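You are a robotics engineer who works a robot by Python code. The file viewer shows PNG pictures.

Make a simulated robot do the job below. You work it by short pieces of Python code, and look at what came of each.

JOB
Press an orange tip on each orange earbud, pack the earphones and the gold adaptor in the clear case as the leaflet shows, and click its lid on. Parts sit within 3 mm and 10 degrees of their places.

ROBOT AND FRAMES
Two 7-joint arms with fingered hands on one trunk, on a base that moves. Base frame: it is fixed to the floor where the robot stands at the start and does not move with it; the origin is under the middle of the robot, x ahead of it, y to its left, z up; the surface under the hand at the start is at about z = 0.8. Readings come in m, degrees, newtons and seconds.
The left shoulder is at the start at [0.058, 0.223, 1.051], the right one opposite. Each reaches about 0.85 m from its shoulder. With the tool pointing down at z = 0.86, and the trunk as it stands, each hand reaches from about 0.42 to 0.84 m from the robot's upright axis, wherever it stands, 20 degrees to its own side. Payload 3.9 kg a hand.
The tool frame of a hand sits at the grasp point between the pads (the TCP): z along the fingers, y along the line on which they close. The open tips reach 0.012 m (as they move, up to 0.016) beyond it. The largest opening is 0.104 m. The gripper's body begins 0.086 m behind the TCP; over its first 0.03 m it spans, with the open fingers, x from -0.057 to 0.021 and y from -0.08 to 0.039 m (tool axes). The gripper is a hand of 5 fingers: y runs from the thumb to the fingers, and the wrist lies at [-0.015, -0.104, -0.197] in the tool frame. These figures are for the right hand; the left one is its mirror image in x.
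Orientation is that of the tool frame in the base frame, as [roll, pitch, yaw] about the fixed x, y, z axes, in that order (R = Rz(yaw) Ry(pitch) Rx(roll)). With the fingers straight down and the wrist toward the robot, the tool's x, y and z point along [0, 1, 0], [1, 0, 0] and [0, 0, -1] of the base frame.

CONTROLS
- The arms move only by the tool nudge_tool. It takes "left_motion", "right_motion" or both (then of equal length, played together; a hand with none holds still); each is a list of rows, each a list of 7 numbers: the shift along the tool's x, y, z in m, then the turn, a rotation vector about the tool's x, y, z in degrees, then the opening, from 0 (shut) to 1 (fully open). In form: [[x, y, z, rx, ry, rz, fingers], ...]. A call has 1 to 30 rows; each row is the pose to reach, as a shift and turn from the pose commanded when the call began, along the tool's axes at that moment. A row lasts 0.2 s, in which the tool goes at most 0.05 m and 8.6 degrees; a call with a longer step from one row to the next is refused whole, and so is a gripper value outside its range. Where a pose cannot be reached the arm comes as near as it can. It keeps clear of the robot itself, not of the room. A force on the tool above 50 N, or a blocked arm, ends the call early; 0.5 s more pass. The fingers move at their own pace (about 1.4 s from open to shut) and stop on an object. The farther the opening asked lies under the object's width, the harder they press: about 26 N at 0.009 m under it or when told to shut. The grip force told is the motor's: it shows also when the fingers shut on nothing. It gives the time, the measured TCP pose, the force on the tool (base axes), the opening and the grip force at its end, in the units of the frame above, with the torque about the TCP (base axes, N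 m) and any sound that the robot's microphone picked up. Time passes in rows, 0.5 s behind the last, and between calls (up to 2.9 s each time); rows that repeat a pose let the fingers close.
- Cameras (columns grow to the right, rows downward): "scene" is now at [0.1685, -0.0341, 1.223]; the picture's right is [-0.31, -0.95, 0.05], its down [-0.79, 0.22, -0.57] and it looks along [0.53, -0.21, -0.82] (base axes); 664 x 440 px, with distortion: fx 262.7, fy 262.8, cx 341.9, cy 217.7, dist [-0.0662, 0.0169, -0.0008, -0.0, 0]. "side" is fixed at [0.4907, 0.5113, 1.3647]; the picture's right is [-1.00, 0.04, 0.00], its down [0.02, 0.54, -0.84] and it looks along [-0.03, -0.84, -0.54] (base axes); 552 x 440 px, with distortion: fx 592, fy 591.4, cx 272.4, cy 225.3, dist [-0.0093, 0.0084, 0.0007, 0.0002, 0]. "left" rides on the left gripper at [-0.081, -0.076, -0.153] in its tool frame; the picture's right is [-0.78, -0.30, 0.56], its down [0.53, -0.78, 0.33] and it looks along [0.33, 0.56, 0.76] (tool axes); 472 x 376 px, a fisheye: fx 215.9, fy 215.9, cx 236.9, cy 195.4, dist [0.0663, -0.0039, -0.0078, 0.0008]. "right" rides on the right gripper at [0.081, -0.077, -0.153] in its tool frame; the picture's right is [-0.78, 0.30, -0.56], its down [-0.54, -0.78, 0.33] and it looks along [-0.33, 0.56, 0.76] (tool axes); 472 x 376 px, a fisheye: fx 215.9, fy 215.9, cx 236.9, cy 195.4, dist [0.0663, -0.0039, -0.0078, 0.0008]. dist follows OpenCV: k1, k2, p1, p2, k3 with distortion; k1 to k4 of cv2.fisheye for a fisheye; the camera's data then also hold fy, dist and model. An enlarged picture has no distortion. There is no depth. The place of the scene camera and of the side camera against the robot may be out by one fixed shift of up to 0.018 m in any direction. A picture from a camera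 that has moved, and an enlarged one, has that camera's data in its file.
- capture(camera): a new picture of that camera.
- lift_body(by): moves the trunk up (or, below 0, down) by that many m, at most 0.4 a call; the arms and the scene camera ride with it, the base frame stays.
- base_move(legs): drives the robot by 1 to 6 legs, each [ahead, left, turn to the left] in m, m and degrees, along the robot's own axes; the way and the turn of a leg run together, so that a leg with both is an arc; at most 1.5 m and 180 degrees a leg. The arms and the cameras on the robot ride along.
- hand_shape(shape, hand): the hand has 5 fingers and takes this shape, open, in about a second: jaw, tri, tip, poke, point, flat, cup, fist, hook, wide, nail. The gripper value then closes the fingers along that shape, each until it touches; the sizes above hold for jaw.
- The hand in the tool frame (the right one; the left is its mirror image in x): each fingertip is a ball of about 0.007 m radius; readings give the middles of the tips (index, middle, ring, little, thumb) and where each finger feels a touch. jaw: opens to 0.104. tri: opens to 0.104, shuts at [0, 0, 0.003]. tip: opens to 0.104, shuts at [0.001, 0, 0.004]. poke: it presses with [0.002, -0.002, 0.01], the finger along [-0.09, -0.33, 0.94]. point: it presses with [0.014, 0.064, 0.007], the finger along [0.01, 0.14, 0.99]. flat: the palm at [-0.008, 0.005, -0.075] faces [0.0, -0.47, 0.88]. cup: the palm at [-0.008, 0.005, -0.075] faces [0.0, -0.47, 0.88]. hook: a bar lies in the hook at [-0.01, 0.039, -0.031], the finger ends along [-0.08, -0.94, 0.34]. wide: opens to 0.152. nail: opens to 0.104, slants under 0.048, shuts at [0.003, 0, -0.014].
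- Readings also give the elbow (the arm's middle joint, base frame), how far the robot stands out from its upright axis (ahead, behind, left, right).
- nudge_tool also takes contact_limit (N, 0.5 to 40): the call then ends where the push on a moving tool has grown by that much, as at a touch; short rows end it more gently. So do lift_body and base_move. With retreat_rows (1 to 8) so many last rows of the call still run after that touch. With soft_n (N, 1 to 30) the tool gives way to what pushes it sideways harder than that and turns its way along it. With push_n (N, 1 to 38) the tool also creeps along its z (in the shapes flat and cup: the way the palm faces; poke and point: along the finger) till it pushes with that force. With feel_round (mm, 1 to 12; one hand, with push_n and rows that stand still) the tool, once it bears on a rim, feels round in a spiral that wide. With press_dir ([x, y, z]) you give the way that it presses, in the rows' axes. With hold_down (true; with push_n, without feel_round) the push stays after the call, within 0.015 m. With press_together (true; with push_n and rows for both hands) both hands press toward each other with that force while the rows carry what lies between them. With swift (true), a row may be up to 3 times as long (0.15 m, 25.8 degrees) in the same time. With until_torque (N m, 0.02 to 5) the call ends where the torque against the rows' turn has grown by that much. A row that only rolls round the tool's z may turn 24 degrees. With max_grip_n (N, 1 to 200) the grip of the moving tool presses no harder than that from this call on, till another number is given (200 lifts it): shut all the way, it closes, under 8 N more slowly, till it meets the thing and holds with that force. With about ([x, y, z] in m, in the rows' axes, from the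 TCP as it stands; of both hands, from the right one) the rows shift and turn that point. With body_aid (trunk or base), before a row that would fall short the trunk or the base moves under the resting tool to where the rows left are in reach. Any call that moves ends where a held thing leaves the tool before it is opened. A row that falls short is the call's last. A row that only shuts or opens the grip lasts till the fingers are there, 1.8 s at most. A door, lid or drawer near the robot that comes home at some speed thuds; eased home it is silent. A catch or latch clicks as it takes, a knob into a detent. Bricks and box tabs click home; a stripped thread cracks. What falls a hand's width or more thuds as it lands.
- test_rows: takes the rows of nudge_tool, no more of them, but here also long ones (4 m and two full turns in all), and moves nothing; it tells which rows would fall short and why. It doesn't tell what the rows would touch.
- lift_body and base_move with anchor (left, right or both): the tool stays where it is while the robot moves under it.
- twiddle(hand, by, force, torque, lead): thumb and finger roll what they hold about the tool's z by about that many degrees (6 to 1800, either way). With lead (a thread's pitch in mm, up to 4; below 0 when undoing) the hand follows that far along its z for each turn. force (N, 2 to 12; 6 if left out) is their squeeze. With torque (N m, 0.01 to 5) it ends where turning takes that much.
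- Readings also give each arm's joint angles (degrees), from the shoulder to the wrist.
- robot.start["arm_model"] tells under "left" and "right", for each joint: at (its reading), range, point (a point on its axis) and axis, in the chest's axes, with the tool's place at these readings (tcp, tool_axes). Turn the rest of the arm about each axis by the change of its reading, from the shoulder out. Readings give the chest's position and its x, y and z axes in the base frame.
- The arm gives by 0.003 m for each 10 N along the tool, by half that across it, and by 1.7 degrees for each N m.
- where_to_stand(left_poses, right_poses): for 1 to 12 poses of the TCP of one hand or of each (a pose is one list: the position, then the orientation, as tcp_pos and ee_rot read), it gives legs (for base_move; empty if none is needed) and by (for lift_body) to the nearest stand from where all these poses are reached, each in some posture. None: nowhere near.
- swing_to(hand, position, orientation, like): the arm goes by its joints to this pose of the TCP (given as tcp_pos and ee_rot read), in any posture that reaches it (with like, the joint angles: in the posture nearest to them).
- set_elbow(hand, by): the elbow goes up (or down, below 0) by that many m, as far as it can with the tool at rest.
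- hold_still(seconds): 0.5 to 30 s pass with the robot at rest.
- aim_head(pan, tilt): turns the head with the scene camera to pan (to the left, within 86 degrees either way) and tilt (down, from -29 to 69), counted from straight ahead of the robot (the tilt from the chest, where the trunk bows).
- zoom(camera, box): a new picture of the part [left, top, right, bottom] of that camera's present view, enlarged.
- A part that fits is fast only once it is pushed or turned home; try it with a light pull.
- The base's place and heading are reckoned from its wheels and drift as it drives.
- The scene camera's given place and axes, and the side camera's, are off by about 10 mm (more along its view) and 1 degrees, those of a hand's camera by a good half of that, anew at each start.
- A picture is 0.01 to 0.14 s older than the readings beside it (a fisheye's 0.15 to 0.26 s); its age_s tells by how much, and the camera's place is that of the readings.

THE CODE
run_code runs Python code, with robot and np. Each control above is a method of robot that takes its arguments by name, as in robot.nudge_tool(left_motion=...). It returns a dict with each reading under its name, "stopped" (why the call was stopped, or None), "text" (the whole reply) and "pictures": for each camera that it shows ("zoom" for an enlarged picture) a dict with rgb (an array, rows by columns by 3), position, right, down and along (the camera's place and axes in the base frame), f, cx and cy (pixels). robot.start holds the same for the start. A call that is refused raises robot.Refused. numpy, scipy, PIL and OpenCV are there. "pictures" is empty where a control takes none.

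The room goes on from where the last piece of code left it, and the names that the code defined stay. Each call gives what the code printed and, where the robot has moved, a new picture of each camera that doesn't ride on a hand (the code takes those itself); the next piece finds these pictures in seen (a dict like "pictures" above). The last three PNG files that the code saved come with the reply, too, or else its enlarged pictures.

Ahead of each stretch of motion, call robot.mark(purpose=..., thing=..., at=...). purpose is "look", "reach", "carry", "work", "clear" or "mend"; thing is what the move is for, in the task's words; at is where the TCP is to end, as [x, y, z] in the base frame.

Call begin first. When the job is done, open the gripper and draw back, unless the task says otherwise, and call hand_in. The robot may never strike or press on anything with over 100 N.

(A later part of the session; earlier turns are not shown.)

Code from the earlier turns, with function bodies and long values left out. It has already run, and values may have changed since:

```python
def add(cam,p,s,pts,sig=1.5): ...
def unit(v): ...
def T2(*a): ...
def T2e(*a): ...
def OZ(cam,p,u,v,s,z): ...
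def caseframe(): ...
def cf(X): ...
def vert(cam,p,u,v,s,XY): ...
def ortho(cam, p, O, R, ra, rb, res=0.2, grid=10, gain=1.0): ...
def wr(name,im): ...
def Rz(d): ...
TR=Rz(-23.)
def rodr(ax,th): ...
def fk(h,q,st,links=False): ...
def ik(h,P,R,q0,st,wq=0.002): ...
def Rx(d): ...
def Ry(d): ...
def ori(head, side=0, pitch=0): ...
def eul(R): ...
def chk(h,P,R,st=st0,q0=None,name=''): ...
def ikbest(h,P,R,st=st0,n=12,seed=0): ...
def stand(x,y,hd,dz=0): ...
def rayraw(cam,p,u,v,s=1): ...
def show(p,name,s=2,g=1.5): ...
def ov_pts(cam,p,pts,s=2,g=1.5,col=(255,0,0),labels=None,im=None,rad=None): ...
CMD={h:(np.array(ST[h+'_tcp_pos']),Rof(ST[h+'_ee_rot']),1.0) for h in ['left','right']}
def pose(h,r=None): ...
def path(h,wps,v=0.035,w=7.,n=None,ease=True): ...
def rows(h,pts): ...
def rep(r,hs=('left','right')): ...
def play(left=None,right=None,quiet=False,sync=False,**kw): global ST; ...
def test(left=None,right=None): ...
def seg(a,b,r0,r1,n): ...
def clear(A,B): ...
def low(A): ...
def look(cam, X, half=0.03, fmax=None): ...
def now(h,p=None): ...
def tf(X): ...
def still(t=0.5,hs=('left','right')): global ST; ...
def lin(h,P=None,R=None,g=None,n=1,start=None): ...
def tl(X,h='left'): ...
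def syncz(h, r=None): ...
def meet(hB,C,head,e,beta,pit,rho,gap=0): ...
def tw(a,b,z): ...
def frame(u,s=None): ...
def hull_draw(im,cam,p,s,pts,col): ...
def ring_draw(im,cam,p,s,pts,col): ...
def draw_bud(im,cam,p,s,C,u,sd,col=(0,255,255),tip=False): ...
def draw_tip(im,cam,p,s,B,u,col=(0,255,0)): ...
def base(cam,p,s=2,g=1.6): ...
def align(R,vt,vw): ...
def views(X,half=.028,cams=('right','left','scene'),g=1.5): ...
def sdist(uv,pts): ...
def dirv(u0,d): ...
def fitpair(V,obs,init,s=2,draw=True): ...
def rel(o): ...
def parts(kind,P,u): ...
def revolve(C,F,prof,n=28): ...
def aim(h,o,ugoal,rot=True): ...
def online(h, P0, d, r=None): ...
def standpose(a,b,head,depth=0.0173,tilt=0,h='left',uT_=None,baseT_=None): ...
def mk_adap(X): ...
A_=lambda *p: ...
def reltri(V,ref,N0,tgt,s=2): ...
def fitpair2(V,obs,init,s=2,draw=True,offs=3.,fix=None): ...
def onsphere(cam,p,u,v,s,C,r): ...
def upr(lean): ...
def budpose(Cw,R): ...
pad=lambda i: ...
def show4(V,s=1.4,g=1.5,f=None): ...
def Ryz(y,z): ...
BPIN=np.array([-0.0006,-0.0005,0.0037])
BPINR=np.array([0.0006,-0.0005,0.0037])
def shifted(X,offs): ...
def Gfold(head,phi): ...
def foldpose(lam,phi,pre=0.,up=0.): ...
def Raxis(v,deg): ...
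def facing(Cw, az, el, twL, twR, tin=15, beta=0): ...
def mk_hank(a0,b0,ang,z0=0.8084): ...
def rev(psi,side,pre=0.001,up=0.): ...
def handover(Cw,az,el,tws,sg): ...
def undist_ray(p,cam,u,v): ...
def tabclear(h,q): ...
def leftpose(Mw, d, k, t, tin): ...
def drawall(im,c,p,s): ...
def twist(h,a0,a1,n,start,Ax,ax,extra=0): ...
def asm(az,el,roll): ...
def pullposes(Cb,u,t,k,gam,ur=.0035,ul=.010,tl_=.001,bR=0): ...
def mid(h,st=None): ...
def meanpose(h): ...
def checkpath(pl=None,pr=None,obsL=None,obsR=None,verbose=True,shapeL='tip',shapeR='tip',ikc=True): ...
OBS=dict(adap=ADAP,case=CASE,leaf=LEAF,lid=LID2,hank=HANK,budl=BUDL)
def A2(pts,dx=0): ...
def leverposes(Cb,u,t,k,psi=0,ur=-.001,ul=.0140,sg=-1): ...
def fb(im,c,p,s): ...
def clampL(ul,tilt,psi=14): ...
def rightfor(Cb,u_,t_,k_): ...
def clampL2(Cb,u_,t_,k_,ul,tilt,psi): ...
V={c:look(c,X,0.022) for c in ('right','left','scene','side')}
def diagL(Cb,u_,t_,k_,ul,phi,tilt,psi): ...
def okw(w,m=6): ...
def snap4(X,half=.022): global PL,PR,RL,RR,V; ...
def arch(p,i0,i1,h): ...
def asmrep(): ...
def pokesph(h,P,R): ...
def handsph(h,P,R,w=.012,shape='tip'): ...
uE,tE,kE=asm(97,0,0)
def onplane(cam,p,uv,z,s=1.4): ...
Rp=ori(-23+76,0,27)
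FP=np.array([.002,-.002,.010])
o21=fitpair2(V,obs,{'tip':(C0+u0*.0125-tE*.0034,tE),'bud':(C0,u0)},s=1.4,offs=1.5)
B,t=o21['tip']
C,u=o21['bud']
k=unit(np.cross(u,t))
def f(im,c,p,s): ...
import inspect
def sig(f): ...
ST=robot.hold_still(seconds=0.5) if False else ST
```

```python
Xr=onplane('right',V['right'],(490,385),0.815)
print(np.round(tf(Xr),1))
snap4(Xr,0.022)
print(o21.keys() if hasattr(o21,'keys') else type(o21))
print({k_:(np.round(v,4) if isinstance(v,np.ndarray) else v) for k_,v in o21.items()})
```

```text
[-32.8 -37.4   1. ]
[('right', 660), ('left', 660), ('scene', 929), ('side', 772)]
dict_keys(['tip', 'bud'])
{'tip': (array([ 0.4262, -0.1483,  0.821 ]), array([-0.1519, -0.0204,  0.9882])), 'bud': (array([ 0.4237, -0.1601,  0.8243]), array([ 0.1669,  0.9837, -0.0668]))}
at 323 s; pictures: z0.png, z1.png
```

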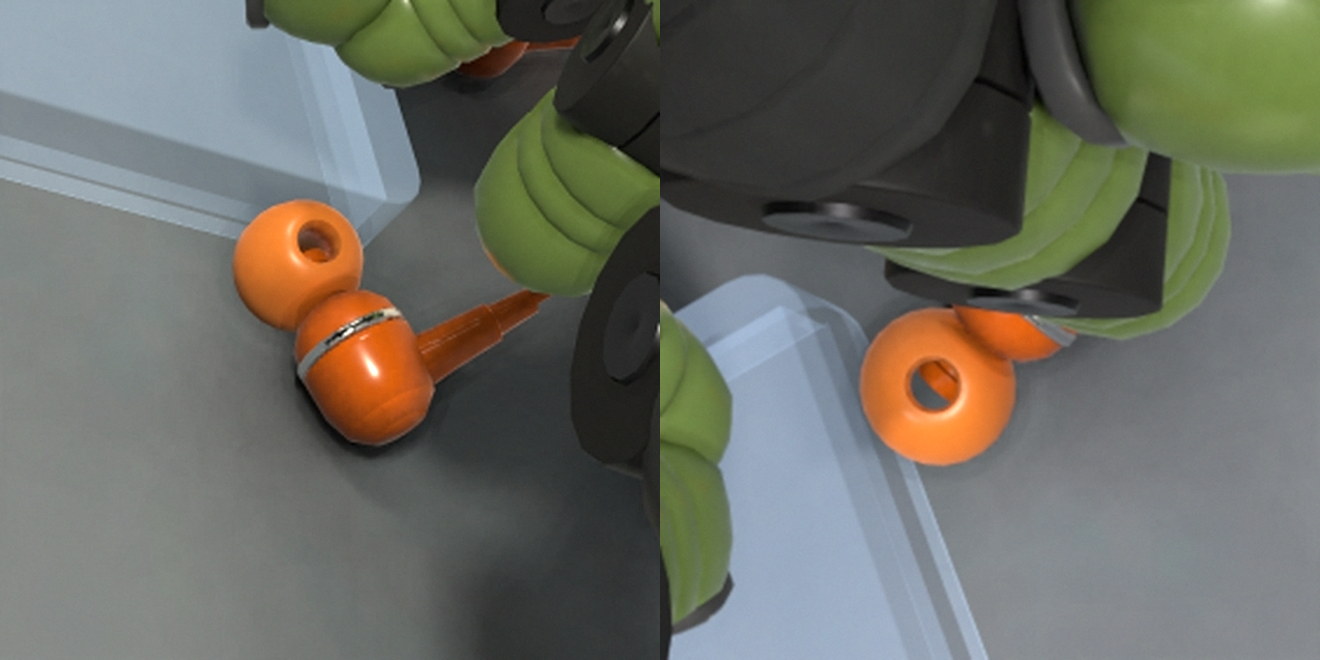

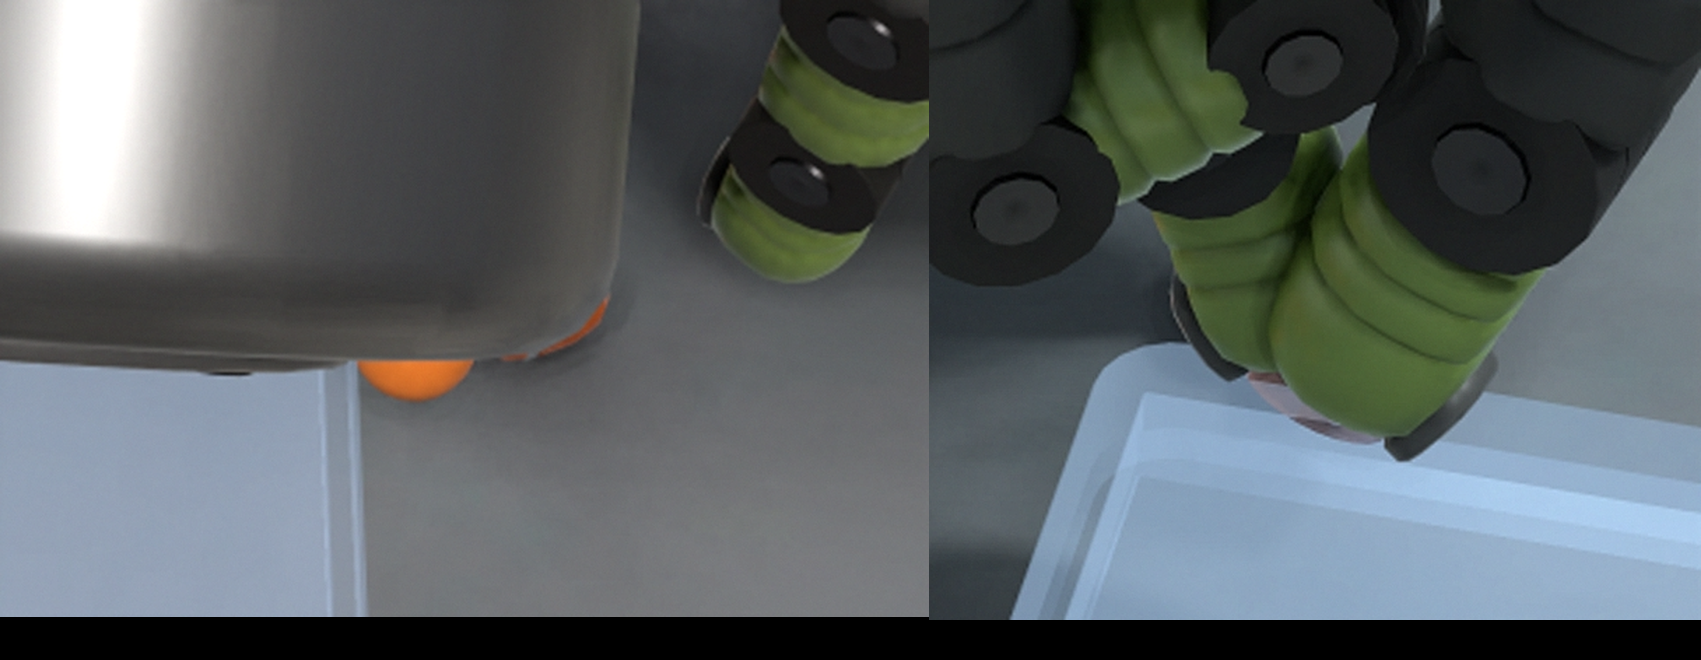

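```python
obs={('tip','right'):{'sil':A2([(234,265),(243,230),(270,206),(300,199),(330,207),(355,232),(362,262),(245,302),(268,324),(285,329)]),
      'hole':A2([(299,240),(335,243),(315,222),(317,262)])},
     ('tip','left'):{'sil':A2([(861,385),(872,345),(900,317),(935,308),(1016,388),(1005,428),(975,455),(938,465),(900,453),(872,425)],660),
      'hole':A2([(910,384),(935,358),(961,385),(935,411)],660)},
     ('bud','right'):{'body':A2([(295,345),(300,380),(325,420),(350,440),(375,446),(405,436),(428,415),(434,395),(420,345),(400,308),(375,293),(345,291)]),
      'ring':A2([(302,372),(320,352),(345,333),(375,318),(398,312)])},
     ('bud','left'):{'body':A2([(985,346),(1010,359),(1035,360),(1060,349)],660)}}
init={'tip':(tw(-37,-32,0.810),np.array([0,0,1.])),'bud':(tw(-30,-43,0.814),TR@np.array([-.4,.9,0]))}
o22=fitpair2(V,obs,init,s=1.4)
print(o22)
try: print(rel(o22))
except Exception as e: print(e)
for k_ in o22: print(k_,np.round(tf(o22[k_][0]),1),np.round(TR.T@o22[k_][1],3))
```

```text
Traceback (most recent call last):
  File "code232", line 9, in <module>
    o22=fitpair2(V,obs,init,s=1.4)
  File "code93", line 29, in fitpair2
    sol=least_squares(res,np.zeros(5*len(kinds)+2*len(cams)+2),loss='soft_l1');o,off=unpack(sol.x)
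  File "code93", line 28, in res
    return np.r_[e,off.ravel()/offs,x[-2:]/3,(x[5*kinds.index('bud'):5*kinds.index('bud')+3])/1.0]
           ~~~~~^^^^^^^^^^^^^^^^^^^^^^^^^^^^^^^^^^^^^^^^^^^^^^^^^^^^^^^^^^^^^^^^^^^^^^^^^^^^^^^^^^
ValueError: setting an array element with a sequence. The requested array has an inhomogeneous shape after 1 dimensions. The detected shape was (49,) + inhomogeneous part.
at 323 s; pictures: none, as the robot has not moved
```

```python
import linecache,dis
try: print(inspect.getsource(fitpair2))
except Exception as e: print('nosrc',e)
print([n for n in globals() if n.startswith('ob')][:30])
print(A2([(1,2),(3,4)],1))
co=fitpair2.__code__
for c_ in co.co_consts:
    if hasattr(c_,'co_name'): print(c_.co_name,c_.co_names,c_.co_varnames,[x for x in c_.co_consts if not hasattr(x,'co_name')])
```

```text
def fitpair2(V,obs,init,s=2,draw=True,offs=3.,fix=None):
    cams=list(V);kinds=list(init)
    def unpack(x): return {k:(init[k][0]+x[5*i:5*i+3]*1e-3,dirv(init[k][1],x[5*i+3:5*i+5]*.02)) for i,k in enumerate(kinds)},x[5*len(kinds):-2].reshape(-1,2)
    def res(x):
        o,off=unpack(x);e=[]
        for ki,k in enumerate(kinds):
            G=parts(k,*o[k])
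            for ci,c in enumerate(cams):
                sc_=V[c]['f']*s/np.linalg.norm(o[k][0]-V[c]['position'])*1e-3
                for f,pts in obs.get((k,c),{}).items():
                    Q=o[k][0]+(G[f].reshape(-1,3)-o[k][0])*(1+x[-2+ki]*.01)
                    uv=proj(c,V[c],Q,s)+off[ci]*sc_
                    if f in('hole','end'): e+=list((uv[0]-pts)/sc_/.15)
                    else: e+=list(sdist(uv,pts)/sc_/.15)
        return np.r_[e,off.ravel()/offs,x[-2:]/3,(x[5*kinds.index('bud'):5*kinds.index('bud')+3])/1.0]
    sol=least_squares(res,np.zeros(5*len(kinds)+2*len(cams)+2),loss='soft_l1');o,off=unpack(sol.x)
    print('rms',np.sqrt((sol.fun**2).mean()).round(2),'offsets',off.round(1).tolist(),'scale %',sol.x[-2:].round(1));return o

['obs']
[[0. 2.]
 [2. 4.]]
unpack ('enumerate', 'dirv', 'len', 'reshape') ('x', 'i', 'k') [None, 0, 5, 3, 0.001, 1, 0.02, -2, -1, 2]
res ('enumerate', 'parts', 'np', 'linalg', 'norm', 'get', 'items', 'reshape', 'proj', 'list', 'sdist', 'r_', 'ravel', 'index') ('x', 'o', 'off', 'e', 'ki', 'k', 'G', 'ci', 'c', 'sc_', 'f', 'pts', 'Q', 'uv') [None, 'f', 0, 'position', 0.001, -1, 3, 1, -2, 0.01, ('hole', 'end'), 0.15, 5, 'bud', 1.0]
at 323 s; pictures: none, as the robot has not moved
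```

```python
obs[('tip','right')]['hole']=np.array([316.5,242.]);obs[('tip','left')]['hole']=np.array([935.5-660,384.5])
o22=fitpair2(V,obs,init,s=1.4)
for k_ in o22: print(k_,np.round(tf(o22[k_][0]),1),np.round(TR.T@o22[k_][1],3))
```

```text
rms 0.86 offsets [[0.7, -1.1], [-0.5, 0.3], [-0.0, -0.0], [0.0, -0.0]] scale % [1.2 0.8]
tip [-35.3 -31.8  -1.8] [-0.336 -0.354  0.873]
bud [-29.8 -43.    0.2] [-0.533  0.846  0.03 ]
at 323 s; pictures: none, as the robot has not moved
```

```python
for z in (0.8193,0.8203):
    print(z,[np.round(tf(onplane('right',V['right'],uv,z)),1)[:2].tolist() for uv in [(0,93),(190,145),(378,196),(386,198),(300,0)]])
print('bottom',[np.round(tf(onplane('right',V['right'],uv,0.8084)),1)[:2].tolist() for uv in [(0,178),(235,238),(420,190),(395,88)]])
print('left',[np.round(tf(onplane('left',V['left'],(uv[0]-660,uv[1]),0.8203)),1)[:2].tolist() for uv in [(828,325),(870,440),(950,660),(800,340),(928,660),(985,660),(905,460)]])
pr=robot.capture(camera='right')['pictures']['right'];pl=robot.capture(camera='left')['pictures']['left']
show(pr,'a.png');show(pl,'b.png')
```

```text
0.8193 [[-71.2, -29.2], [-50.8, -26.5], [-28.1, -23.4], [-27.1, -23.2], [-34.2, 1.3]]
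0.8203 [[-71.9, -30.3], [-51.6, -27.6], [-29.1, -24.6], [-28.0, -24.4], [-35.2, -0.1]]
bottom [[-64.5, -27.7], [-37.8, -24.3], [-11.2, -7.0], [-12.0, 8.0]]
left [[-30.5, -26.9], [-40.5, -28.1], [-58.1, -30.2], [-30.7, -24.3], [-57.6, -28.5], [-58.9, -32.8], [-43.0, -30.5]]
at 323 s; pictures: a.png, b.png
```

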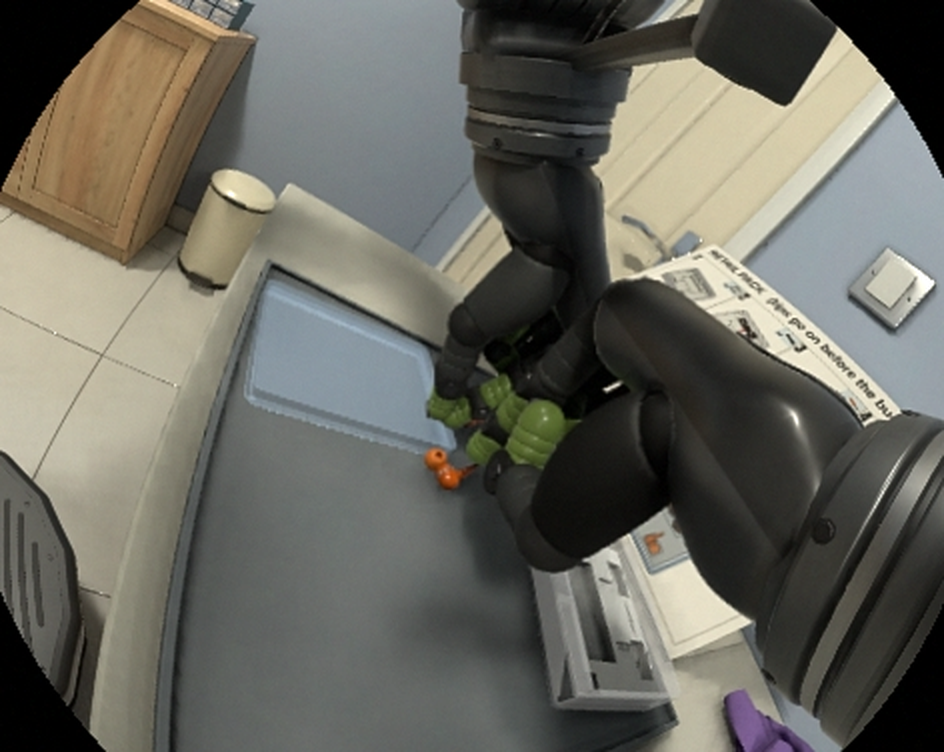

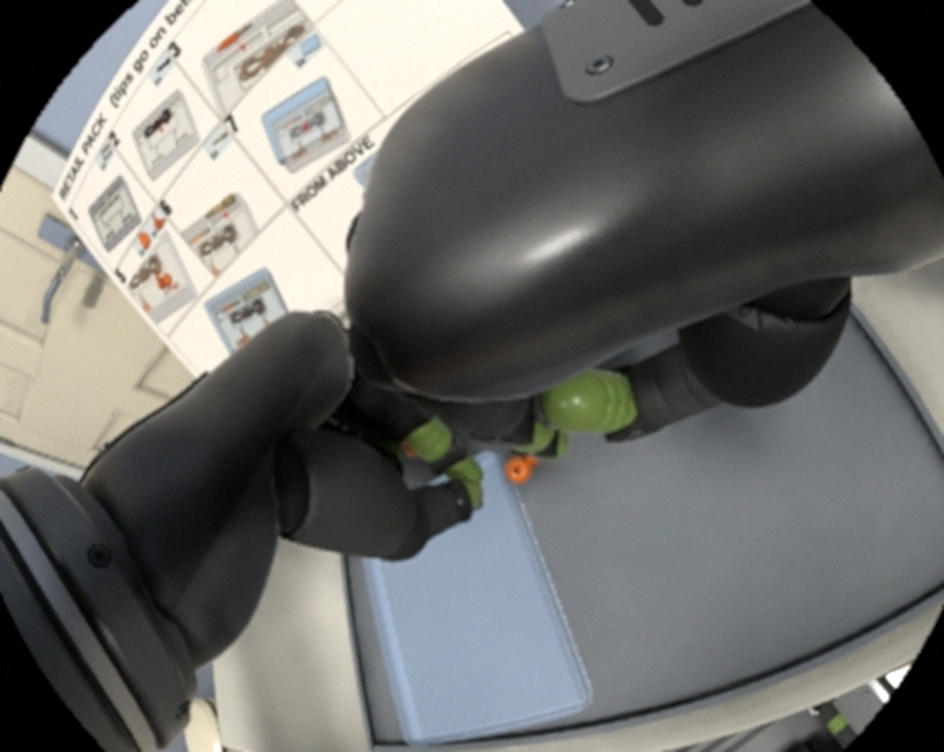

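```python
print(uE,kE,tE)
print({k_:(v.shape,np.round(tf(v[:,:3].mean(0)),1)) for k_,v in OBS.items()})
```

```text
[0.2756 0.9613 0.    ] [ 0.9613 -0.2756  0.    ] [0. 0. 1.]
{'adap': ((8, 4), array([-4., 75., 18.])), 'case': ((99, 4), array([  62.2, -113.9,   14.2])), 'leaf': ((352, 4), array([222.9,  65.8, 125.5])), 'lid': ((414, 4), array([-87.6,  11.5,   1.4])), 'hank': ((30, 4), array([32. ,  2. ,  0.6])), 'budl': ((3, 4), array([-2.8, 17.6,  6.3]))}
at 323 s; pictures: none, as the robot has not moved
```

```python
B,t=o22['tip'];C,u=o22['bud'];k=unit(np.cross(u,t));tp=np.cross(k,u)
def stemgrip(C,u,t,k,s,phi,psi):
    y=u*np.cos(np.radians(phi))+t*np.sin(np.radians(phi));z=-t*np.cos(np.radians(phi))+u*np.sin(np.radians(phi));z=Raxis(y,psi)@z
    R=np.c_[np.cross(y,z),y,z];X=C-u*.002+k*s
    return X-R@BPINR,R
print(BPIN,BPINR)
def lidsph():
    out=[]
    for a in np.arange(-70,-25,3.):
        for d in (4,9,14,20):
            out.append(np.r_[tw(a-0.122*d,-26.6+(a+41)*0.123+d,0.8163),.004])
    return np.array(out)
LID=lidsph()
ZL=0.8203
def goal(a):
    E=tw(a,-26.6+(a+41)*0.123,ZL);Bg=E+uE*.0042;Cg=Bg-uE*.0125+tE*.0033;return Bg,Cg
Bg,Cg=goal(-39)
qR=np.array(ST['right_joint angles']);qL=np.array(ST['left_joint angles'])
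for phi in (20,30):
  for psi in (-28,-14,0,14,28):
    P1,R1=stemgrip(C,u,tp,k,.0155,phi,psi);P2,R2=stemgrip(Cg,uE,tE,kE,.0155,phi,psi)
    S1=handsph('right',P1,R1,.006);S1o=handsph('right',P1,R1,.012);S2=handsph('right',P2,R2,.006)
    q1,e1,_,m1=ik('right',P1,R1,qR,ST);q2,e2,_,m2=ik('right',P2,R2,q1,ST)
    print(phi,psi,'pick',np.round(eul(R1)),'low',low(S1),low(S1o),'lid',clear(S1,LID)[0],clear(S1o,LID)[0],'case',clear(S1o,OBS['case'])[0],'ik',round(e1,1),round(m1),tabclear('right',q1),'| place lid',clear(S2,LID)[0],'low',low(S2),'case',clear(S2,OBS['case'])[0],'ik',round(e2,1),round(m2),tabclear('right',q2),np.round(TR.T@R2[:,2],2))
```

```text
[-0.0006 -0.0005  0.0037] [ 0.0006 -0.0005  0.0037]
20 -28 pick [147.  53. 171.] low -24.5 -24.5 lid 2.8 1.5 case 31.3 ik 0.0 22 0 | place lid 1.7 low 5.0 case 43.2 ik 0.0 10 22 [ 0.43  0.36 -0.83]
20 -14 pick [ 154.   41. -179.] low 3.0 2.0 lid 2.6 1.3 case 28.2 ik 0.0 25 34 | place lid 1.5 low 5.0 case 37.7 ik 0.0 18 50 [ 0.2   0.36 -0.91]
20 0 pick [ 158.   28. -172.] low 3.0 2.0 lid 2.5 1.2 case 24.6 ik 0.0 32 11 | place lid 1.3 low 4.8 case 27.4 ik 0.0 29 28 [-0.04  0.34 -0.94]
20 14 pick [ 160.   15. -166.] low 3.0 2.0 lid 2.3 1.0 case 20.8 ik 0.0 33 15 | place lid 1.2 low 4.7 case 19.0 ik 0.0 40 27 [-0.28  0.3  -0.91]
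20 28 pick [ 161.    2. -162.] low 2.8 1.9 lid 2.2 0.9 case 17.0 ik 0.0 27 45 | place lid 1.0 low 4.5 case 15.1 ik 0.0 34 33 [-0.5   0.24 -0.83]
30 -28 pick [133.  50. 165.] low -43.0 -43.0 lid 4.3 3.6 case 26.4 ik 0.0 29 -28 | place lid 3.3 low 3.4 case 43.6 ik 0.0 12 -3 [ 0.41  0.5  -0.76]
30 -14 pick [143.  40. 179.] low -3.5 -3.5 lid 4.1 3.4 case 20.5 ik 0.0 33 -16 | place lid 3.1 low 3.3 case 33.5 ik 0.0 21 15 [ 0.18  0.51 -0.84]
30 0 pick [ 148.   28. -172.] low 1.6 0.2 lid 4.0 3.3 case 16.1 ik 0.0 39 3 | place lid 3.0 low 3.2 case 23.0 ik 0.0 31 14 [-0.06  0.5  -0.87]
30 14 pick [ 151.   16. -164.] low 1.6 0.2 lid 3.8 3.1 case 13.6 ik 0.0 29 0 | place lid 2.8 low 3.1 case 14.8 ik 0.0 41 -5 [-0.3   0.45 -0.84]
30 28 pick [ 152.    4. -157.] low 1.5 0.1 lid 3.7 3.0 case 10.4 ik 0.0 23 35 | place lid 2.7 low 2.9 case 10.8 ik 0.0 33 4 [-0.52  0.38 -0.76]
at 323 s; pictures: none, as the robot has not moved
```

```python
MIDL=np.array([-.0001,-.00435,.00305])
def clampP(Bg,R,du=.002,dt=.0150): return Bg+uE*du+tE*dt-R@MIDL
res=[]
P2,R2=stemgrip(Cg,uE,tE,kE,.0155,20,24);S2=handsph('right',P2,R2,.006);S2o=handsph('right',P2,R2,.012)
FPt=Cg+tE*.00575+uE*(-.001)
Sp=handsph('right',FPt-Rp@FP,Rp,0,'poke')
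for head in (-60,-45,-30,-16,0):
  for side in (0,-10,-20,-30):
    for pitch in (-10,0,10,20):
        R=ori(head,side,pitch);P=clampP(Bg,R);S=handsph('left',P,R,.001)
        c=clear(S,S2)[0]
        if c>0: 
            q,e,_,m=ik('left',P,R,qL,ST)
            res.append((c,head,side,pitch,clear(S,S2o)[0],clear(S,Sp)[0],clear(S,OBS['adap'])[0],clear(S,LID)[0],round(e,1),round(m),np.round(TR.T@R[:,2],2).tolist()))
for r in sorted(res,reverse=True)[:40]: print(r)
R=CMD['left'][1];S=handsph('left',clampP(Bg,R),R,.001);print('now',clear(S,S2),clear(S,Sp))
```

```text
now (np.float64(-15.7), 6, 7) (np.float64(0.5), 10, 38)
at 323 s; pictures: none, as the robot has not moved
```

```python
FPL=FP*np.array([-1,1,1]);FBL=FPL-np.array([.09,-.33,.94])*.007
res=[]
for phi,psi in ((20,24),(20,10),(30,24),(30,10)):
  P2,R2=stemgrip(Cg,uE,tE,kE,.016,phi,psi);S2=handsph('right',P2,R2,.006);S2o=handsph('right',P2,R2,.011)
  for sh in ('tip','poke'):
    best=[]
    for head in range(-120,61,15):
      for side in range(-40,41,10):
        for pitch in range(-30,41,10):
            R=ori(head,side,pitch)
            if -R[2,2]<np.cos(np.radians(42)): continue
            P=clampP(Bg,R) if sh=='tip' else Bg+uE*.0005+tE*.0154-R@FBL
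            S=handsph('left',P,R,.001,sh);c=clear(S,S2)
            best.append((c[0],c[1],c[2],head,side,pitch,clear(S,S2o)[0],clear(S,Sp)[0],np.round(TR.T@R[:,2],2).tolist()))
    best.sort(reverse=True);print(phi,psi,sh);
    for b_ in best[:6]: print('   ',b_)
```

```text
20 24 tip
    (np.float64(5.4), 15, 1, 45, 0, -20, np.float64(3.7), np.float64(-10.6), [-0.13, -0.32, -0.94])
    (np.float64(5.4), 15, 1, 45, -10, -10, np.float64(3.7), np.float64(-9.7), [0.09, -0.23, -0.97])
    (np.float64(5.3), 15, 1, 45, 0, -10, np.float64(4.1), np.float64(-19.3), [-0.07, -0.16, -0.98])
    (np.float64(5.2), 15, 1, 60, -20, -30, np.float64(3.5), np.float64(-2.2), [0.23, -0.53, -0.81])
    (np.float64(5.2), 15, 1, 45, 10, -10, np.float64(4.6), np.float64(-15.9), [-0.22, -0.1, -0.97])
    (np.float64(5.2), 15, 1, 45, 0, 0, np.float64(4.3), np.float64(-28.0), [0.0, 0.0, -1.0])
20 24 poke
    (np.float64(4.7), 0, 1, 60, -40, 10, np.float64(4.0), np.float64(-38.1), [0.65, 0.1, -0.75])
    (np.float64(4.7), 0, 1, 60, -40, 0, np.float64(4.0), np.float64(-3.3), [0.64, -0.08, -0.77])
    (np.float64(4.7), 0, 1, -75, 30, 30, np.float64(4.0), np.float64(-14.1), [0.65, -0.13, -0.75])
    (np.float64(4.7), 0, 1, -90, 30, 30, np.float64(4.1), np.float64(-12.3), [0.59, -0.29, -0.75])
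    (np.float64(4.7), 0, 1, -105, 40, 10, np.float64(4.1), np.float64(-13.7), [0.65, -0.08, -0.75])
    (np.float64(4.7), 0, 1, -105, 40, 0, np.float64(4.1), np.float64(-15.3), [0.64, 0.09, -0.77])
20 10 tip
    (np.float64(4.4), 15, 2, 45, -20, -10, np.float64(2.6), np.float64(-2.2), [0.25, -0.29, -0.93])
    (np.float64(4.3), 15, 2, 45, -10, -20, np.float64(2.7), np.float64(-5.1), [0.02, -0.38, -0.93])
    (np.float64(4.2), 15, 2, 45, -10, -10, np.float64(3.1), np.float64(-9.7), [0.09, -0.23, -0.97])
    (np.float64(4.2), 15, 1, 45, -10, 0, np.float64(3.6), np.float64(-13.4), [0.16, -0.07, -0.98])
    (np.float64(4.2), 15, 1, 45, -20, 0, np.float64(3.5), np.float64(-3.5), [0.32, -0.13, -0.94])
    (np.float64(4.2), 15, 1, 45, -30, 0, np.float64(3.3), np.float64(-2.3), [0.46, -0.19, -0.87])
20 10 poke
    (np.float64(3.4), 0, 2, 60, -40, 10, np.float64(3.0), np.float64(-38.1), [0.65, 0.1, -0.75])
    (np.float64(3.4), 0, 2, 60, -40, 0, np.float64(3.0), np.float64(-3.3), [0.64, -0.08, -0.77])
    (np.float64(3.4), 0, 2, 60, -40, -10, np.float64(3.0), np.float64(0.0), [0.61, -0.25, -0.75])
    (np.float64(3.4), 0, 2, 45, -40, 10, np.float64(3.0), np.float64(-0.1), [0.65, -0.08, -0.75])
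    (np.float64(3.4), 0, 2, 45, -40, 0, np.float64(2.9), np.float64(-0.0), [0.6, -0.24, -0.77])
    (np.float64(3.4), 0, 2, 30, -30, 30, np.float64(3.0), np.float64(-30.1), [0.65, 0.14, -0.75])
30 24 tip
    (np.float64(5.4), 15, 1, 45, 0, -30, np.float64(3.8), np.float64(-2.3), [-0.19, -0.46, -0.87])
    (np.float64(5.4), 15, 0, 45, -30, -10, np.float64(3.4), np.float64(-2.2), [0.39, -0.35, -0.85])
    (np.float64(5.3), 15, 1, 45, 0, -20, np.float64(4.1), np.float64(-10.6), [-0.13, -0.32, -0.94])
    (np.float64(5.3), 15, 0, 45, -10, -10, np.float64(4.2), np.float64(-9.7), [0.09, -0.23, -0.97])
    (np.float64(5.3), 15, 0, 45, -20, -10, np.float64(3.7), np.float64(-2.2), [0.25, -0.29, -0.93])
    (np.float64(5.3), 0, 0, 45, -10, -20, np.float64(3.4), np.float64(-5.1), [0.02, -0.38, -0.93])
30 24 poke
    (np.float64(4.8), 0, 1, 60, -40, 10, np.float64(3.7), np.float64(-38.1), [0.65, 0.1, -0.75])
    (np.float64(4.8), 0, 1, 60, -40, 0, np.float64(3.7), np.float64(-3.3), [0.64, -0.08, -0.77])
    (np.float64(4.8), 0, 1, 60, -40, -10, np.float64(3.7), np.float64(0.0), [0.61, -0.25, -0.75])
    (np.float64(4.8), 0, 1, 45, -40, 10, np.float64(3.7), np.float64(-0.1), [0.65, -0.08, -0.75])
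    (np.float64(4.8), 0, 1, -75, 30, 30, np.float64(3.7), np.float64(-14.1), [0.65, -0.13, -0.75])
    (np.float64(4.8), 0, 1, -90, 30, 30, np.float64(3.7), np.float64(-12.3), [0.59, -0.29, -0.75])
30 10 tip
    (np.float64(4.8), 15, 1, 30, -10, 20, np.float64(3.1), np.float64(-30.0), [0.34, 0.17, -0.93])
    (np.float64(4.8), 0, 1, 30, -30, 10, np.float64(2.8), np.float64(-1.8), [0.5, -0.16, -0.85])
    (np.float64(4.7), 15, 1, 45, -40, -10, np.float64(3.1), np.float64(-2.1), [0.52, -0.4, -0.75])
    (np.float64(4.7), 15, 1, 30, -40, 10, np.float64(2.9), np.float64(-1.9), [0.61, -0.24, -0.75])
    (np.float64(4.7), 0, 1, 30, -20, 10, np.float64(2.7), np.float64(-2.1), [0.37, -0.06, -0.93])
    (np.float64(4.7), 0, 0, 45, -20, -20, np.float64(2.8), np.float64(-2.0), [0.17, -0.44, -0.88])
30 10 poke
    (np.float64(3.9), 0, 1, 60, -40, 10, np.float64(3.1), np.float64(-38.1), [0.65, 0.1, -0.75])
    (np.float64(3.9), 0, 1, 60, -40, 0, np.float64(3.1), np.float64(-3.3), [0.64, -0.08, -0.77])
    (np.float64(3.9), 0, 1, 60, -40, -10, np.float64(3.0), np.float64(0.0), [0.61, -0.25, -0.75])
    (np.float64(3.9), 0, 1, 45, -40, 10, np.float64(3.1), np.float64(-0.1), [0.65, -0.08, -0.75])
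    (np.float64(3.8), 0, 1, 60, -30, 20, np.float64(3.0), np.float64(-55.9), [0.51, 0.28, -0.81])
    (np.float64(3.8), 0, 1, 60, -30, 10, np.float64(3.0), np.float64(-36.7), [0.51, 0.11, -0.85])
at 323 s; pictures: none, as the robot has not moved
```

```python
FBR=FP-np.array([-.09,-.33,.94])*.007
print(FBR,FBL)
P2,R2=stemgrip(Cg,uE,tE,kE,.016,20,24);S2=handsph('right',P2,R2,.006);S2o=handsph('right',P2,R2,.011)
Ls=[]
for head in range(-75,16,15):
  for side in range(-30,31,10):
    for pitch in range(10,46,5):
        R=ori(head,side,pitch);P=Bg+uE*.0005+tE*.0154-R@FBL
        fd=R@np.array([.09,-.33,.94]);ang=np.degrees(np.arccos(-fd[2]))
        if ang>28: continue
        S=handsph('left',P,R,.001,'poke');c=min(clear(S,S2)[0],clear(S,S2o)[0]+1)
        if c>2.0 and clear(S,LID)[0]>3: Ls.append((c,head,side,pitch,round(ang),P,R,S))
print(len(Ls))
Rs=[]
for head in range(20,111,15):
  for side in range(-30,31,10):
    for pitch in range(10,46,10):
        R=ori(head,side,pitch);fd=R@np.array([-.09,-.33,.94]);ang=np.degrees(np.arccos(-fd[2]))
        if ang>28: continue
        P=Cg+tE*.01275+uE*(-.002)-R@FBR;S=handsph('right',P,R,0,'poke')
        if low(S)<5 or clear(S,OBS['case'])[0]<5: continue
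        q,e,_,m=ik('right',P,R,qR,ST)
        if e<.5 and m>6 and tabclear('right',q)>15: Rs.append((head,side,pitch,round(ang),round(m),tabclear('right',q),P,R,S))
print(len(Rs))
out=[]
for L in Ls:
    for Rr in Rs:
        D=np.linalg.norm(L[-1][:,None,:3]-Rr[-1][None,:,:3],axis=2)-L[-1][:,None,3]-Rr[-1][None,:,3]
        D2=D.copy();D2[:4,:4]=1
        out.append((round(D2.min()*1e3,1),round(D.min()*1e3,1),L[:5],Rr[:6]))
out.sort(key=lambda x:-min(x[0],8)+0.1*(x[2][4]+x[3][3]))
for o_ in out[:25]: print(o_)
```

```text
[0.0026 0.0003 0.0034] [-0.0026  0.0003  0.0034]
148
53
(np.float64(5.4), np.float64(0.3), (np.float64(4.4), 0, -30, 10, 26), (50, 10, 20, 5, 16, 17))
(np.float64(5.4), np.float64(0.3), (np.float64(4.5), 15, -30, 10, 26), (50, 10, 20, 5, 16, 17))
(np.float64(5.4), np.float64(0.3), (np.float64(4.4), -45, -30, 30, 27), (50, 10, 20, 5, 16, 17))
(np.float64(5.2), np.float64(0.3), (np.float64(4.5), -30, -30, 25, 25), (50, 10, 20, 5, 16, 17))
(np.float64(5.4), np.float64(0.3), (np.float64(4.5), -30, -30, 30, 27), (50, 10, 20, 5, 16, 17))
(np.float64(5.2), np.float64(0.2), (np.float64(4.5), -15, -30, 25, 25), (50, 10, 20, 5, 16, 17))
(np.float64(5.2), np.float64(0.3), (np.float64(4.5), 0, -30, 15, 25), (50, 10, 20, 5, 16, 17))
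(np.float64(5.1), np.float64(0.2), (np.float64(3.8), -60, -20, 40, 25), (50, 10, 20, 5, 16, 17))
(np.float64(5.1), np.float64(0.2), (np.float64(4.4), -15, -30, 15, 25), (50, 10, 20, 5, 16, 17))
(np.float64(5.1), np.float64(0.2), (np.float64(4.5), -15, -30, 20, 25), (50, 10, 20, 5, 16, 17))
(np.float64(5.3), np.float64(0.2), (np.float64(4.6), -15, -30, 30, 27), (50, 10, 20, 5, 16, 17))
(np.float64(6.0), np.float64(0.2), (np.float64(4.6), 15, -30, 30, 27), (110, 0, 30, 12, 24, 25))
(np.float64(5.0), np.float64(0.2), (np.float64(4.3), -45, -30, 25, 25), (50, 10, 20, 5, 16, 17))
(np.float64(5.0), np.float64(0.2), (np.float64(4.4), -30, -30, 20, 25), (50, 10, 20, 5, 16, 17))
(np.float64(5.0), np.float64(0.2), (np.float64(4.5), 0, -30, 20, 25), (50, 10, 20, 5, 16, 17))
(np.float64(5.1), np.float64(0.2), (np.float64(4.4), -15, -30, 10, 26), (50, 10, 20, 5, 16, 17))
(np.float64(4.9), np.float64(0.2), (np.float64(4.6), -45, -20, 40, 25), (50, 10, 20, 5, 16, 17))
(np.float64(4.9), np.float64(0.2), (np.float64(4.6), 0, -30, 25, 25), (50, 10, 20, 5, 16, 17))
(np.float64(4.4), np.float64(0.2), (np.float64(4.5), -45, -20, 35, 21), (50, 10, 20, 5, 16, 17))
(np.float64(4.8), np.float64(0.2), (np.float64(2.3), -30, -30, 15, 25), (50, 10, 20, 5, 16, 17))
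(np.float64(5.5), np.float64(0.2), (np.float64(4.6), 15, -30, 25, 25), (110, 10, 30, 12, 21, 36))
(np.float64(5.6), np.float64(0.3), (np.float64(4.5), 15, -30, 10, 26), (110, 0, 30, 12, 24, 25))
(np.float64(6.4), np.float64(0.3), (np.float64(4.5), -45, -20, 35, 21), (35, 30, 10, 26, 21, 21))
(np.float64(6.4), np.float64(0.2), (np.float64(4.5), -30, -20, 35, 21), (35, 30, 10, 26, 21, 21))
(np.float64(5.4), np.float64(0.3), (np.float64(4.6), 15, -30, 25, 25), (110, 0, 30, 12, 24, 25))
at 323 s; pictures: none, as the robot has not moved
```

```python
for L in Ls:
    if L[1] in (-45,-30,-15) and L[3]<=35:
        R=L[6];tilt=np.degrees(np.arccos(-R[2,2]))
        if tilt<41:
            q,e,_,m=ik('left',L[5],R,qL,ST)
            print(L[:5],'tool tilt',round(tilt),np.round(TR.T@R[:,2],2),'ik',round(e,1),round(m),tabclear('left',q),q.round().astype(int),'adap',clear(L[7],OBS['adap'])[0],'budl',clear(L[7],OBS['budl'])[0],'lid',clear(L[7],LID)[0])
```

```text
(np.float64(4.3), -45, -30, 25, 25) tool tilt 38 [ 0.22 -0.58 -0.78] ik 0.0 28 96 [ 78  24 -87 116  23 -40  85] adap 23.9 budl 18.2 lid 8.4
(np.float64(4.1), -45, -20, 30, 18) tool tilt 36 [ 0.35 -0.46 -0.81] ik 0.0 25 97 [ 78  22 -90 119  11 -49  87] adap 34.8 budl 27.6 lid 8.4
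(np.float64(4.5), -45, -20, 35, 21) tool tilt 40 [ 0.43 -0.47 -0.77] ik 0.0 24 84 [ 79  23 -94 120  -1 -49  97] adap 34.7 budl 29.1 lid 8.4
(np.float64(4.5), -45, -10, 35, 16) tool tilt 36 [ 0.48 -0.35 -0.81] ik 0.0 23 93 [  87   19 -101  121   -1  -56   96] adap 43.6 budl 36.0 lid 8.4
(np.float64(4.6), -45, 0, 35, 16) tool tilt 35 [ 0.53 -0.21 -0.82] ik 0.0 22 99 [  90   16 -103  122   -1  -62   90] adap 52.2 budl 40.0 lid 8.4
(np.float64(4.0), -45, 10, 30, 18) tool tilt 31 [ 0.52 -0.05 -0.85] ik 0.0 23 116 [  94   11 -103  121    8  -69   80] adap 60.8 budl 40.1 lid 8.4
(np.float64(4.6), -45, 10, 35, 22) tool tilt 36 [ 0.59 -0.08 -0.81] ik 0.0 22 103 [  91   13 -104  122   -1  -69   82] adap 60.6 budl 40.1 lid 8.4
(np.float64(4.2), -45, 20, 25, 26) tool tilt 32 [ 0.51  0.13 -0.85] ik 0.0 25 128 [  95    6 -101  119   15  -78   70] adap 70.9 budl 40.1 lid 8.4
(np.float64(4.5), -45, 20, 30, 27) tool tilt 36 [ 0.57  0.09 -0.81] ik 0.0 23 116 [  93    8 -103  121    7  -76   72] adap 70.4 budl 40.1 lid 8.4
(np.float64(2.3), -30, -30, 15, 25) tool tilt 33 [ 0.2  -0.51 -0.84] ik 0.0 27 118 [ 82  20 -88 117  27 -56  95] adap 24.6 budl 18.5 lid 8.4
(np.float64(4.4), -30, -30, 20, 25) tool tilt 36 [ 0.28 -0.51 -0.81] ik 0.0 25 108 [ 79  20 -87 119  18 -59  98] adap 26.5 budl 21.1 lid 8.4
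(np.float64(4.5), -30, -30, 25, 25) tool tilt 38 [ 0.36 -0.5  -0.78] ik 0.0 23 98 [ 75  19 -88 121   9 -62 100] adap 29.0 budl 23.8 lid 8.4
(np.float64(4.3), -30, -20, 20, 15) tool tilt 28 [ 0.3  -0.36 -0.88] ik 0.0 25 125 [ 85  16 -92 119  20 -67  96] adap 34.4 budl 27.7 lid 8.4
(np.float64(4.5), -30, -20, 25, 16) tool tilt 32 [ 0.38 -0.36 -0.85] ik 0.0 23 113 [ 82  16 -92 121  11 -69  98] adap 35.7 budl 30.1 lid 8.4
(np.float64(4.5), -30, -20, 30, 18) tool tilt 36 [ 0.46 -0.35 -0.81] ik 0.0 22 103 [ 79  16 -93 122   3 -71 100] adap 37.4 budl 32.5 lid 8.4
(np.float64(4.5), -30, -20, 35, 21) tool tilt 40 [ 0.54 -0.35 -0.77] ik 0.0 21 92 [ 80  15 -98 123  -6 -73 106] adap 39.5 budl 34.7 lid 8.4
(np.float64(4.4), -30, -10, 25, 7) tool tilt 27 [ 0.4  -0.21 -0.89] ik 0.0 24 124 [ 88  11 -96 120  14 -76  95] adap 44.1 budl 36.6 lid 8.4
(np.float64(4.5), -30, -10, 30, 12) tool tilt 31 [ 0.48 -0.21 -0.85] ik 0.0 23 112 [ 88  11 -99 121   6 -77  99] adap 45.7 budl 38.7 lid 8.4
(np.float64(4.6), -30, -10, 35, 16) tool tilt 36 [ 0.55 -0.21 -0.81] ik 0.0 22 100 [  85   11 -101  122   -2  -79  101] adap 47.4 budl 40.0 lid 8.4
(np.float64(2.2), -30, 0, 25, 8) tool tilt 25 [ 0.42 -0.05 -0.91] ik 0.0 25 130 [  94    6 -100  119   17  -82   93] adap 54.2 budl 40.0 lid 8.4
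(np.float64(4.5), -30, 0, 30, 12) tool tilt 30 [ 0.5  -0.06 -0.87] ik 0.0 24 118 [  93    6 -103  120    9  -83   96] adap 55.6 budl 40.0 lid 8.4
(np.float64(4.5), -30, 0, 35, 16) tool tilt 35 [ 0.57 -0.07 -0.82] ik 0.0 23 105 [  89    7 -104  121    1  -85   96] adap 57.0 budl 40.0 lid 8.4
(np.float64(4.5), -30, 10, 30, 18) tool tilt 31 [ 0.51  0.09 -0.85] ik 0.0 25 120 [  94    2 -103  119   11  -89   88] adap 66.2 budl 40.1 lid 8.4
(np.float64(4.5), -30, 10, 35, 22) tool tilt 36 [ 0.59  0.07 -0.81] ik 0.0 24 108 [  91    3 -105  120    2  -90   89] adap 67.5 budl 40.1 lid 8.4
(np.float64(3.6), -30, 20, 25, 26) tool tilt 32 [ 0.46  0.26 -0.85] ik 0.0 18 129 [ 101   -5 -106  115   23  -92   86] adap 75.8 budl 40.1 lid 8.4
(np.float64(4.5), -30, 20, 30, 27) tool tilt 36 [ 0.53  0.23 -0.81] ik 0.0 20 118 [  96   -3 -105  116   13  -94   83] adap 76.6 budl 40.1 lid 8.4
(np.float64(4.4), -15, -30, 10, 26) tool tilt 31 [ 0.24 -0.46 -0.85] ik 0.0 26 123 [ 84  15 -88 118  26 -72 107] adap 29.5 budl 22.6 lid 8.4
(np.float64(4.4), -15, -30, 15, 25) tool tilt 33 [ 0.32 -0.44 -0.84] ik 0.0 24 113 [ 81  14 -89 120  18 -76 109] adap 33.4 budl 25.8 lid 8.4
(np.float64(4.5), -15, -30, 20, 25) tool tilt 36 [ 0.4  -0.42 -0.81] ik 0.0 23 100 [ 78  13 -89 121  10 -79 111] adap 36.8 budl 29.0 lid 8.4
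(np.float64(4.5), -15, -30, 25, 25) tool tilt 38 [ 0.48 -0.39 -0.78] ik 0.0 22 87 [ 74  12 -89 122   1 -83 110] adap 40.0 budl 32.0 lid 8.4
(np.float64(4.2), -15, -20, 15, 15) tool tilt 25 [ 0.3  -0.29 -0.91] ik 0.0 26 140 [ 91   9 -95 118  25 -81 110] adap 37.8 budl 30.8 lid 8.4
(np.float64(4.5), -15, -20, 20, 15) tool tilt 28 [ 0.38 -0.27 -0.88] ik 0.0 25 130 [ 89   8 -96 119  18 -85 112] adap 40.7 budl 33.7 lid 8.4
(np.float64(4.5), -15, -20, 25, 16) tool tilt 32 [ 0.46 -0.25 -0.85] ik 0.0 24 115 [ 85   7 -96 120   9 -89 111] adap 43.8 budl 36.6 lid 8.4
(np.float64(4.5), -15, -20, 30, 18) tool tilt 36 [ 0.54 -0.22 -0.81] ik 0.0 23 88 [ 78   6 -94 120  -1 -92 107] adap 47.1 budl 39.4 lid 8.4
(np.float64(4.6), -15, -20, 35, 21) tool tilt 40 [ 0.61 -0.2  -0.77] ik 0.0 20 80 [ 76   5 -97 120  -9 -95 108] adap 50.5 budl 39.9 lid 8.4
(np.float64(2.2), -15, -10, 15, 6) tool tilt 18 [ 0.28 -0.13 -0.95] ik 0.0 26 150 [ 100    3 -100  115   33  -84  110] adap 44.5 budl 35.9 lid 8.4
(np.float64(4.4), -15, -10, 20, 5) tool tilt 22 [ 0.36 -0.11 -0.93] ik 0.0 25 139 [  99    2 -102  116   26  -88  112] adap 47.3 budl 38.7 lid 8.4
(np.float64(4.5), -15, -10, 25, 7) tool tilt 27 [ 0.44 -0.1  -0.89] ik 0.0 23 127 [  96    1 -103  118   19  -92  114] adap 50.3 budl 39.9 lid 8.4
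(np.float64(4.5), -15, -10, 30, 12) tool tilt 31 [ 0.52 -0.08 -0.85] ik 0.0 19 116 [  93    0 -104  118   11  -96  113] adap 53.3 budl 40.0 lid 8.4
(np.float64(4.6), -15, -10, 35, 16) tool tilt 36 [ 0.59 -0.06 -0.81] ik 0.0 15 104 [  85    1 -102  118    0 -100  108] adap 56.3 budl 40.0 lid 8.4
(np.float64(3.6), -15, 0, 20, 5) tool tilt 20 [ 0.34  0.05 -0.94] ik 0.0 19 143 [ 105   -4 -105  113   34  -91  110] adap 55.7 budl 40.0 lid 8.4
(np.float64(4.5), -15, 0, 25, 8) tool tilt 25 [ 0.42  0.06 -0.91] ik 0.0 18 131 [ 103   -5 -107  114   27  -94  112] adap 58.4 budl 40.0 lid 8.4
(np.float64(4.5), -15, 0, 30, 12) tool tilt 30 [ 0.5   0.07 -0.87] ik 0.0 17 119 [ 100   -5 -108  115   19  -98  112] adap 61.2 budl 40.0 lid 8.4
(np.float64(4.5), -15, 0, 35, 16) tool tilt 35 [ 0.57  0.08 -0.82] ik 0.0 13 107 [  97   -6 -109  116   12 -102  111] adap 63.9 budl 40.1 lid 8.4
(np.float64(3.9), -15, 10, 25, 16) tool tilt 27 [ 0.4   0.21 -0.89] ik 0.0 13 131 [ 106  -10 -108  111   32  -97  106] adap 67.6 budl 40.0 lid 8.4
(np.float64(4.5), -15, 10, 30, 18) tool tilt 31 [ 0.47  0.22 -0.85] ik 0.0 13 119 [ 104  -10 -110  112   25 -101  107] adap 70.1 budl 40.1 lid 8.4
(np.float64(4.5), -15, 10, 35, 22) tool tilt 36 [ 0.55  0.22 -0.81] ik 0.0 10 107 [  99  -10 -110  113   15 -105  104] adap 72.5 budl 40.1 lid 8.4
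(np.float64(3.1), -15, 20, 25, 26) tool tilt 32 [ 0.38  0.37 -0.85] ik 0.0 8 127 [ 107  -15 -109  107   35 -101   99] adap 77.3 budl 40.1 lid 8.4
(np.float64(4.4), -15, 20, 30, 27) tool tilt 36 [ 0.45  0.36 -0.81] ik 0.0 9 116 [ 105  -14 -110  109   28 -104   99] adap 79.5 budl 40.1 lid 8.4
at 323 s; pictures: none, as the robot has not moved
```

```python
RLc=ori(-20,-12,22)
PLs=tw(-72,22,0.868)
P1,R1=stemgrip(C,u,tp,k,.016,20,24)
PRs=P1+np.array([0,0,.038])-unit(u*[1,1,0])*.032
pl=path('left',[(CMD['left'][0]+np.array([-.002,.008,.012]),None,None),(PLs,RLc,0)]);pr=path('right',[(PRs,R1,1)])
n=max(len(pl),len(pr));pl=path('left',[(CMD['left'][0]+np.array([-.002,.008,.012]),None,None),(PLs,RLc,0)],n=n);pr=path('right',[(PRs,R1,1)],n=n)
checkpath(pl,pr,OBS,OBS,shapeR='poke')
So=handsph('right',PRs,R1,.106);print('open R vs L',clear(So,handsph('left',PLs,RLc,0,'poke')),clear(So,handsph('left',PLs,RLc,.007)),low(So),{n_:clear(So,OBS[n_])[0] for n_ in OBS})
```

```text
9 rows {'l-adap': (40.2, 0), 'l-case': (70.0, 0), 'l-leaf': (161.8, 0), 'l-lid': (17.7, 0), 'l-hank': (54.3, 0), 'l-budl': (28.5, 0), 'l-low': (28.0, 0), 'l-ikerr': (-0.0, 8), 'l-margin': (14.8, 8), 'l-tab': (169.0, 8), 'r-adap': (112.9, 8), 'r-case': (34.1, 8), 'r-leaf': (94.3, 8), 'r-lid': (42.6, 0), 'r-hank': (55.3, 8), 'r-budl': (75.6, 6), 'r-low': (42.2, 0), 'r-ikerr': (-0.0, 8), 'r-margin': (13.2, 0), 'r-tab': (32.0, 2), 'hands': (32.3, 0)} {'left': [100, 14, -99, 129, 24, -85, 109], 'right': [64, 55, -44, 94, 125, -86, -76]}
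open R vs L (np.float64(36.9), 3, 6) (np.float64(36.2), 3, 5) 24.7 {'adap': np.float64(95.4), 'case': np.float64(1.5), 'leaf': np.float64(94.3), 'lid': np.float64(53.6), 'hank': np.float64(73.4), 'budl': np.float64(60.6)}
at 323 s; pictures: none, as the robot has not moved
```

```python
PRs=P1+np.array([0,0,.048])-unit(u*[1,1,0])*.020
So=handsph('right',PRs,R1,.106);print('open R vs L',clear(So,handsph('left',PLs,RLc,0,'poke')),low(So),{n_:clear(So,OBS[n_])[0] for n_ in OBS})
pr=path('right',[(PRs,R1,1)],n=9)
w=checkpath(pl,pr,OBS,OBS,shapeR='poke')
assert clear(So,OBS['case'])[0]>8 and w['hands'][0]>10
robot.mark(purpose='mend',thing='right earbud with its wedged tip',at=[float(x) for x in P1])
play(left=pl,right=pr)
ST=robot.hand_shape(shape='poke',hand='left');CMD['left']=(CMD['left'][0],CMD['left'][1],1.)
ST=robot.hand_shape(shape='tip',hand='right');CMD['right']=(CMD['right'][0],CMD['right'][1],1.)
print(ST['left_fingertips'],ST['right_fingertips'],ST['right_joint angles'])
snap4(C+k*.006+u*.003,0.028)
```

```text
open R vs L (np.float64(24.9), 3, 7) 34.7 {'adap': np.float64(91.7), 'case': np.float64(10.6), 'leaf': np.float64(101.5), 'lid': np.float64(63.6), 'hank': np.float64(67.7), 'budl': np.float64(66.6)}
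9 rows {'l-adap': (40.2, 0), 'l-case': (70.0, 0), 'l-leaf': (161.8, 0), 'l-lid': (17.7, 0), 'l-hank': (54.3, 0), 'l-budl': (28.5, 0), 'l-low': (28.0, 0), 'l-ikerr': (-0.0, 8), 'l-margin': (14.8, 8), 'l-tab': (169.0, 8), 'r-adap': (108.4, 8), 'r-case': (46.8, 8), 'r-leaf': (101.5, 8), 'r-lid': (42.8, 0), 'r-hank': (60.1, 8), 'r-budl': (71.7, 8), 'r-low': (43.2, 0), 'r-ikerr': (-0.0, 8), 'r-margin': (13.0, 0), 'r-tab': (33.0, 2), 'hands': (31.0, 0)} {'left': [100, 14, -99, 129, 24, -85, 109], 'right': [65, 54, -44, 96, 124, -86, -73]}
left [ 0.4155 -0.0972  0.8679] [158.   11.8  70.2] dev mm [ 0.9 -0.8 -0.1] deg 0.3 F [0.0, 0.1, 0.7] w 0.0 g 7.9
    q [ 107   12 -104  130   26  -82  116] idx [-0.001, -0.0003, 0.0028] th [0.0016, -0.0073, 0.0023]
right [ 0.4482 -0.1933  0.874 ] [ 160.6    5.8 -162.4] dev mm [ 2.3 -0.2  0.6] deg 0.5 F [-0.3, -0.6, 1.3] w 0.0 g 0.1
    q [ 54  42 -22  96 112 -99 -66] idx [0.0016, -0.001, 0.0036] th [0.006, -0.0045, -0.0408]
  > left joints allow a turn about the tool's z of: [210.0, -70.0]
  > right joints allow a turn about the tool's z of: [220.0, -120.0]
[[-0.0024, 0.0016, 0.0029], [0.0084, -0.0038, -0.0476], [0.0245, -0.0069, -0.0546], [0.0382, -0.0087, -0.0606], [-0.0062, -0.0029, -0.0418]] [[-0.0006, 0.0563, 0.0033], [-0.0085, -0.0039, -0.0466], [-0.0254, -0.007, -0.0557], [-0.0363, -0.0093, -0.0617], [0.0001, -0.057, 0.002]] [54.1, 42.6, -22.3, 95.6, 112.2, -99.1, -66.1]
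[('right', 660), ('left', 660), ('scene', 929), ('side', 772)]
at 328 s; pictures: scene, side, z0.png, z1.png
```

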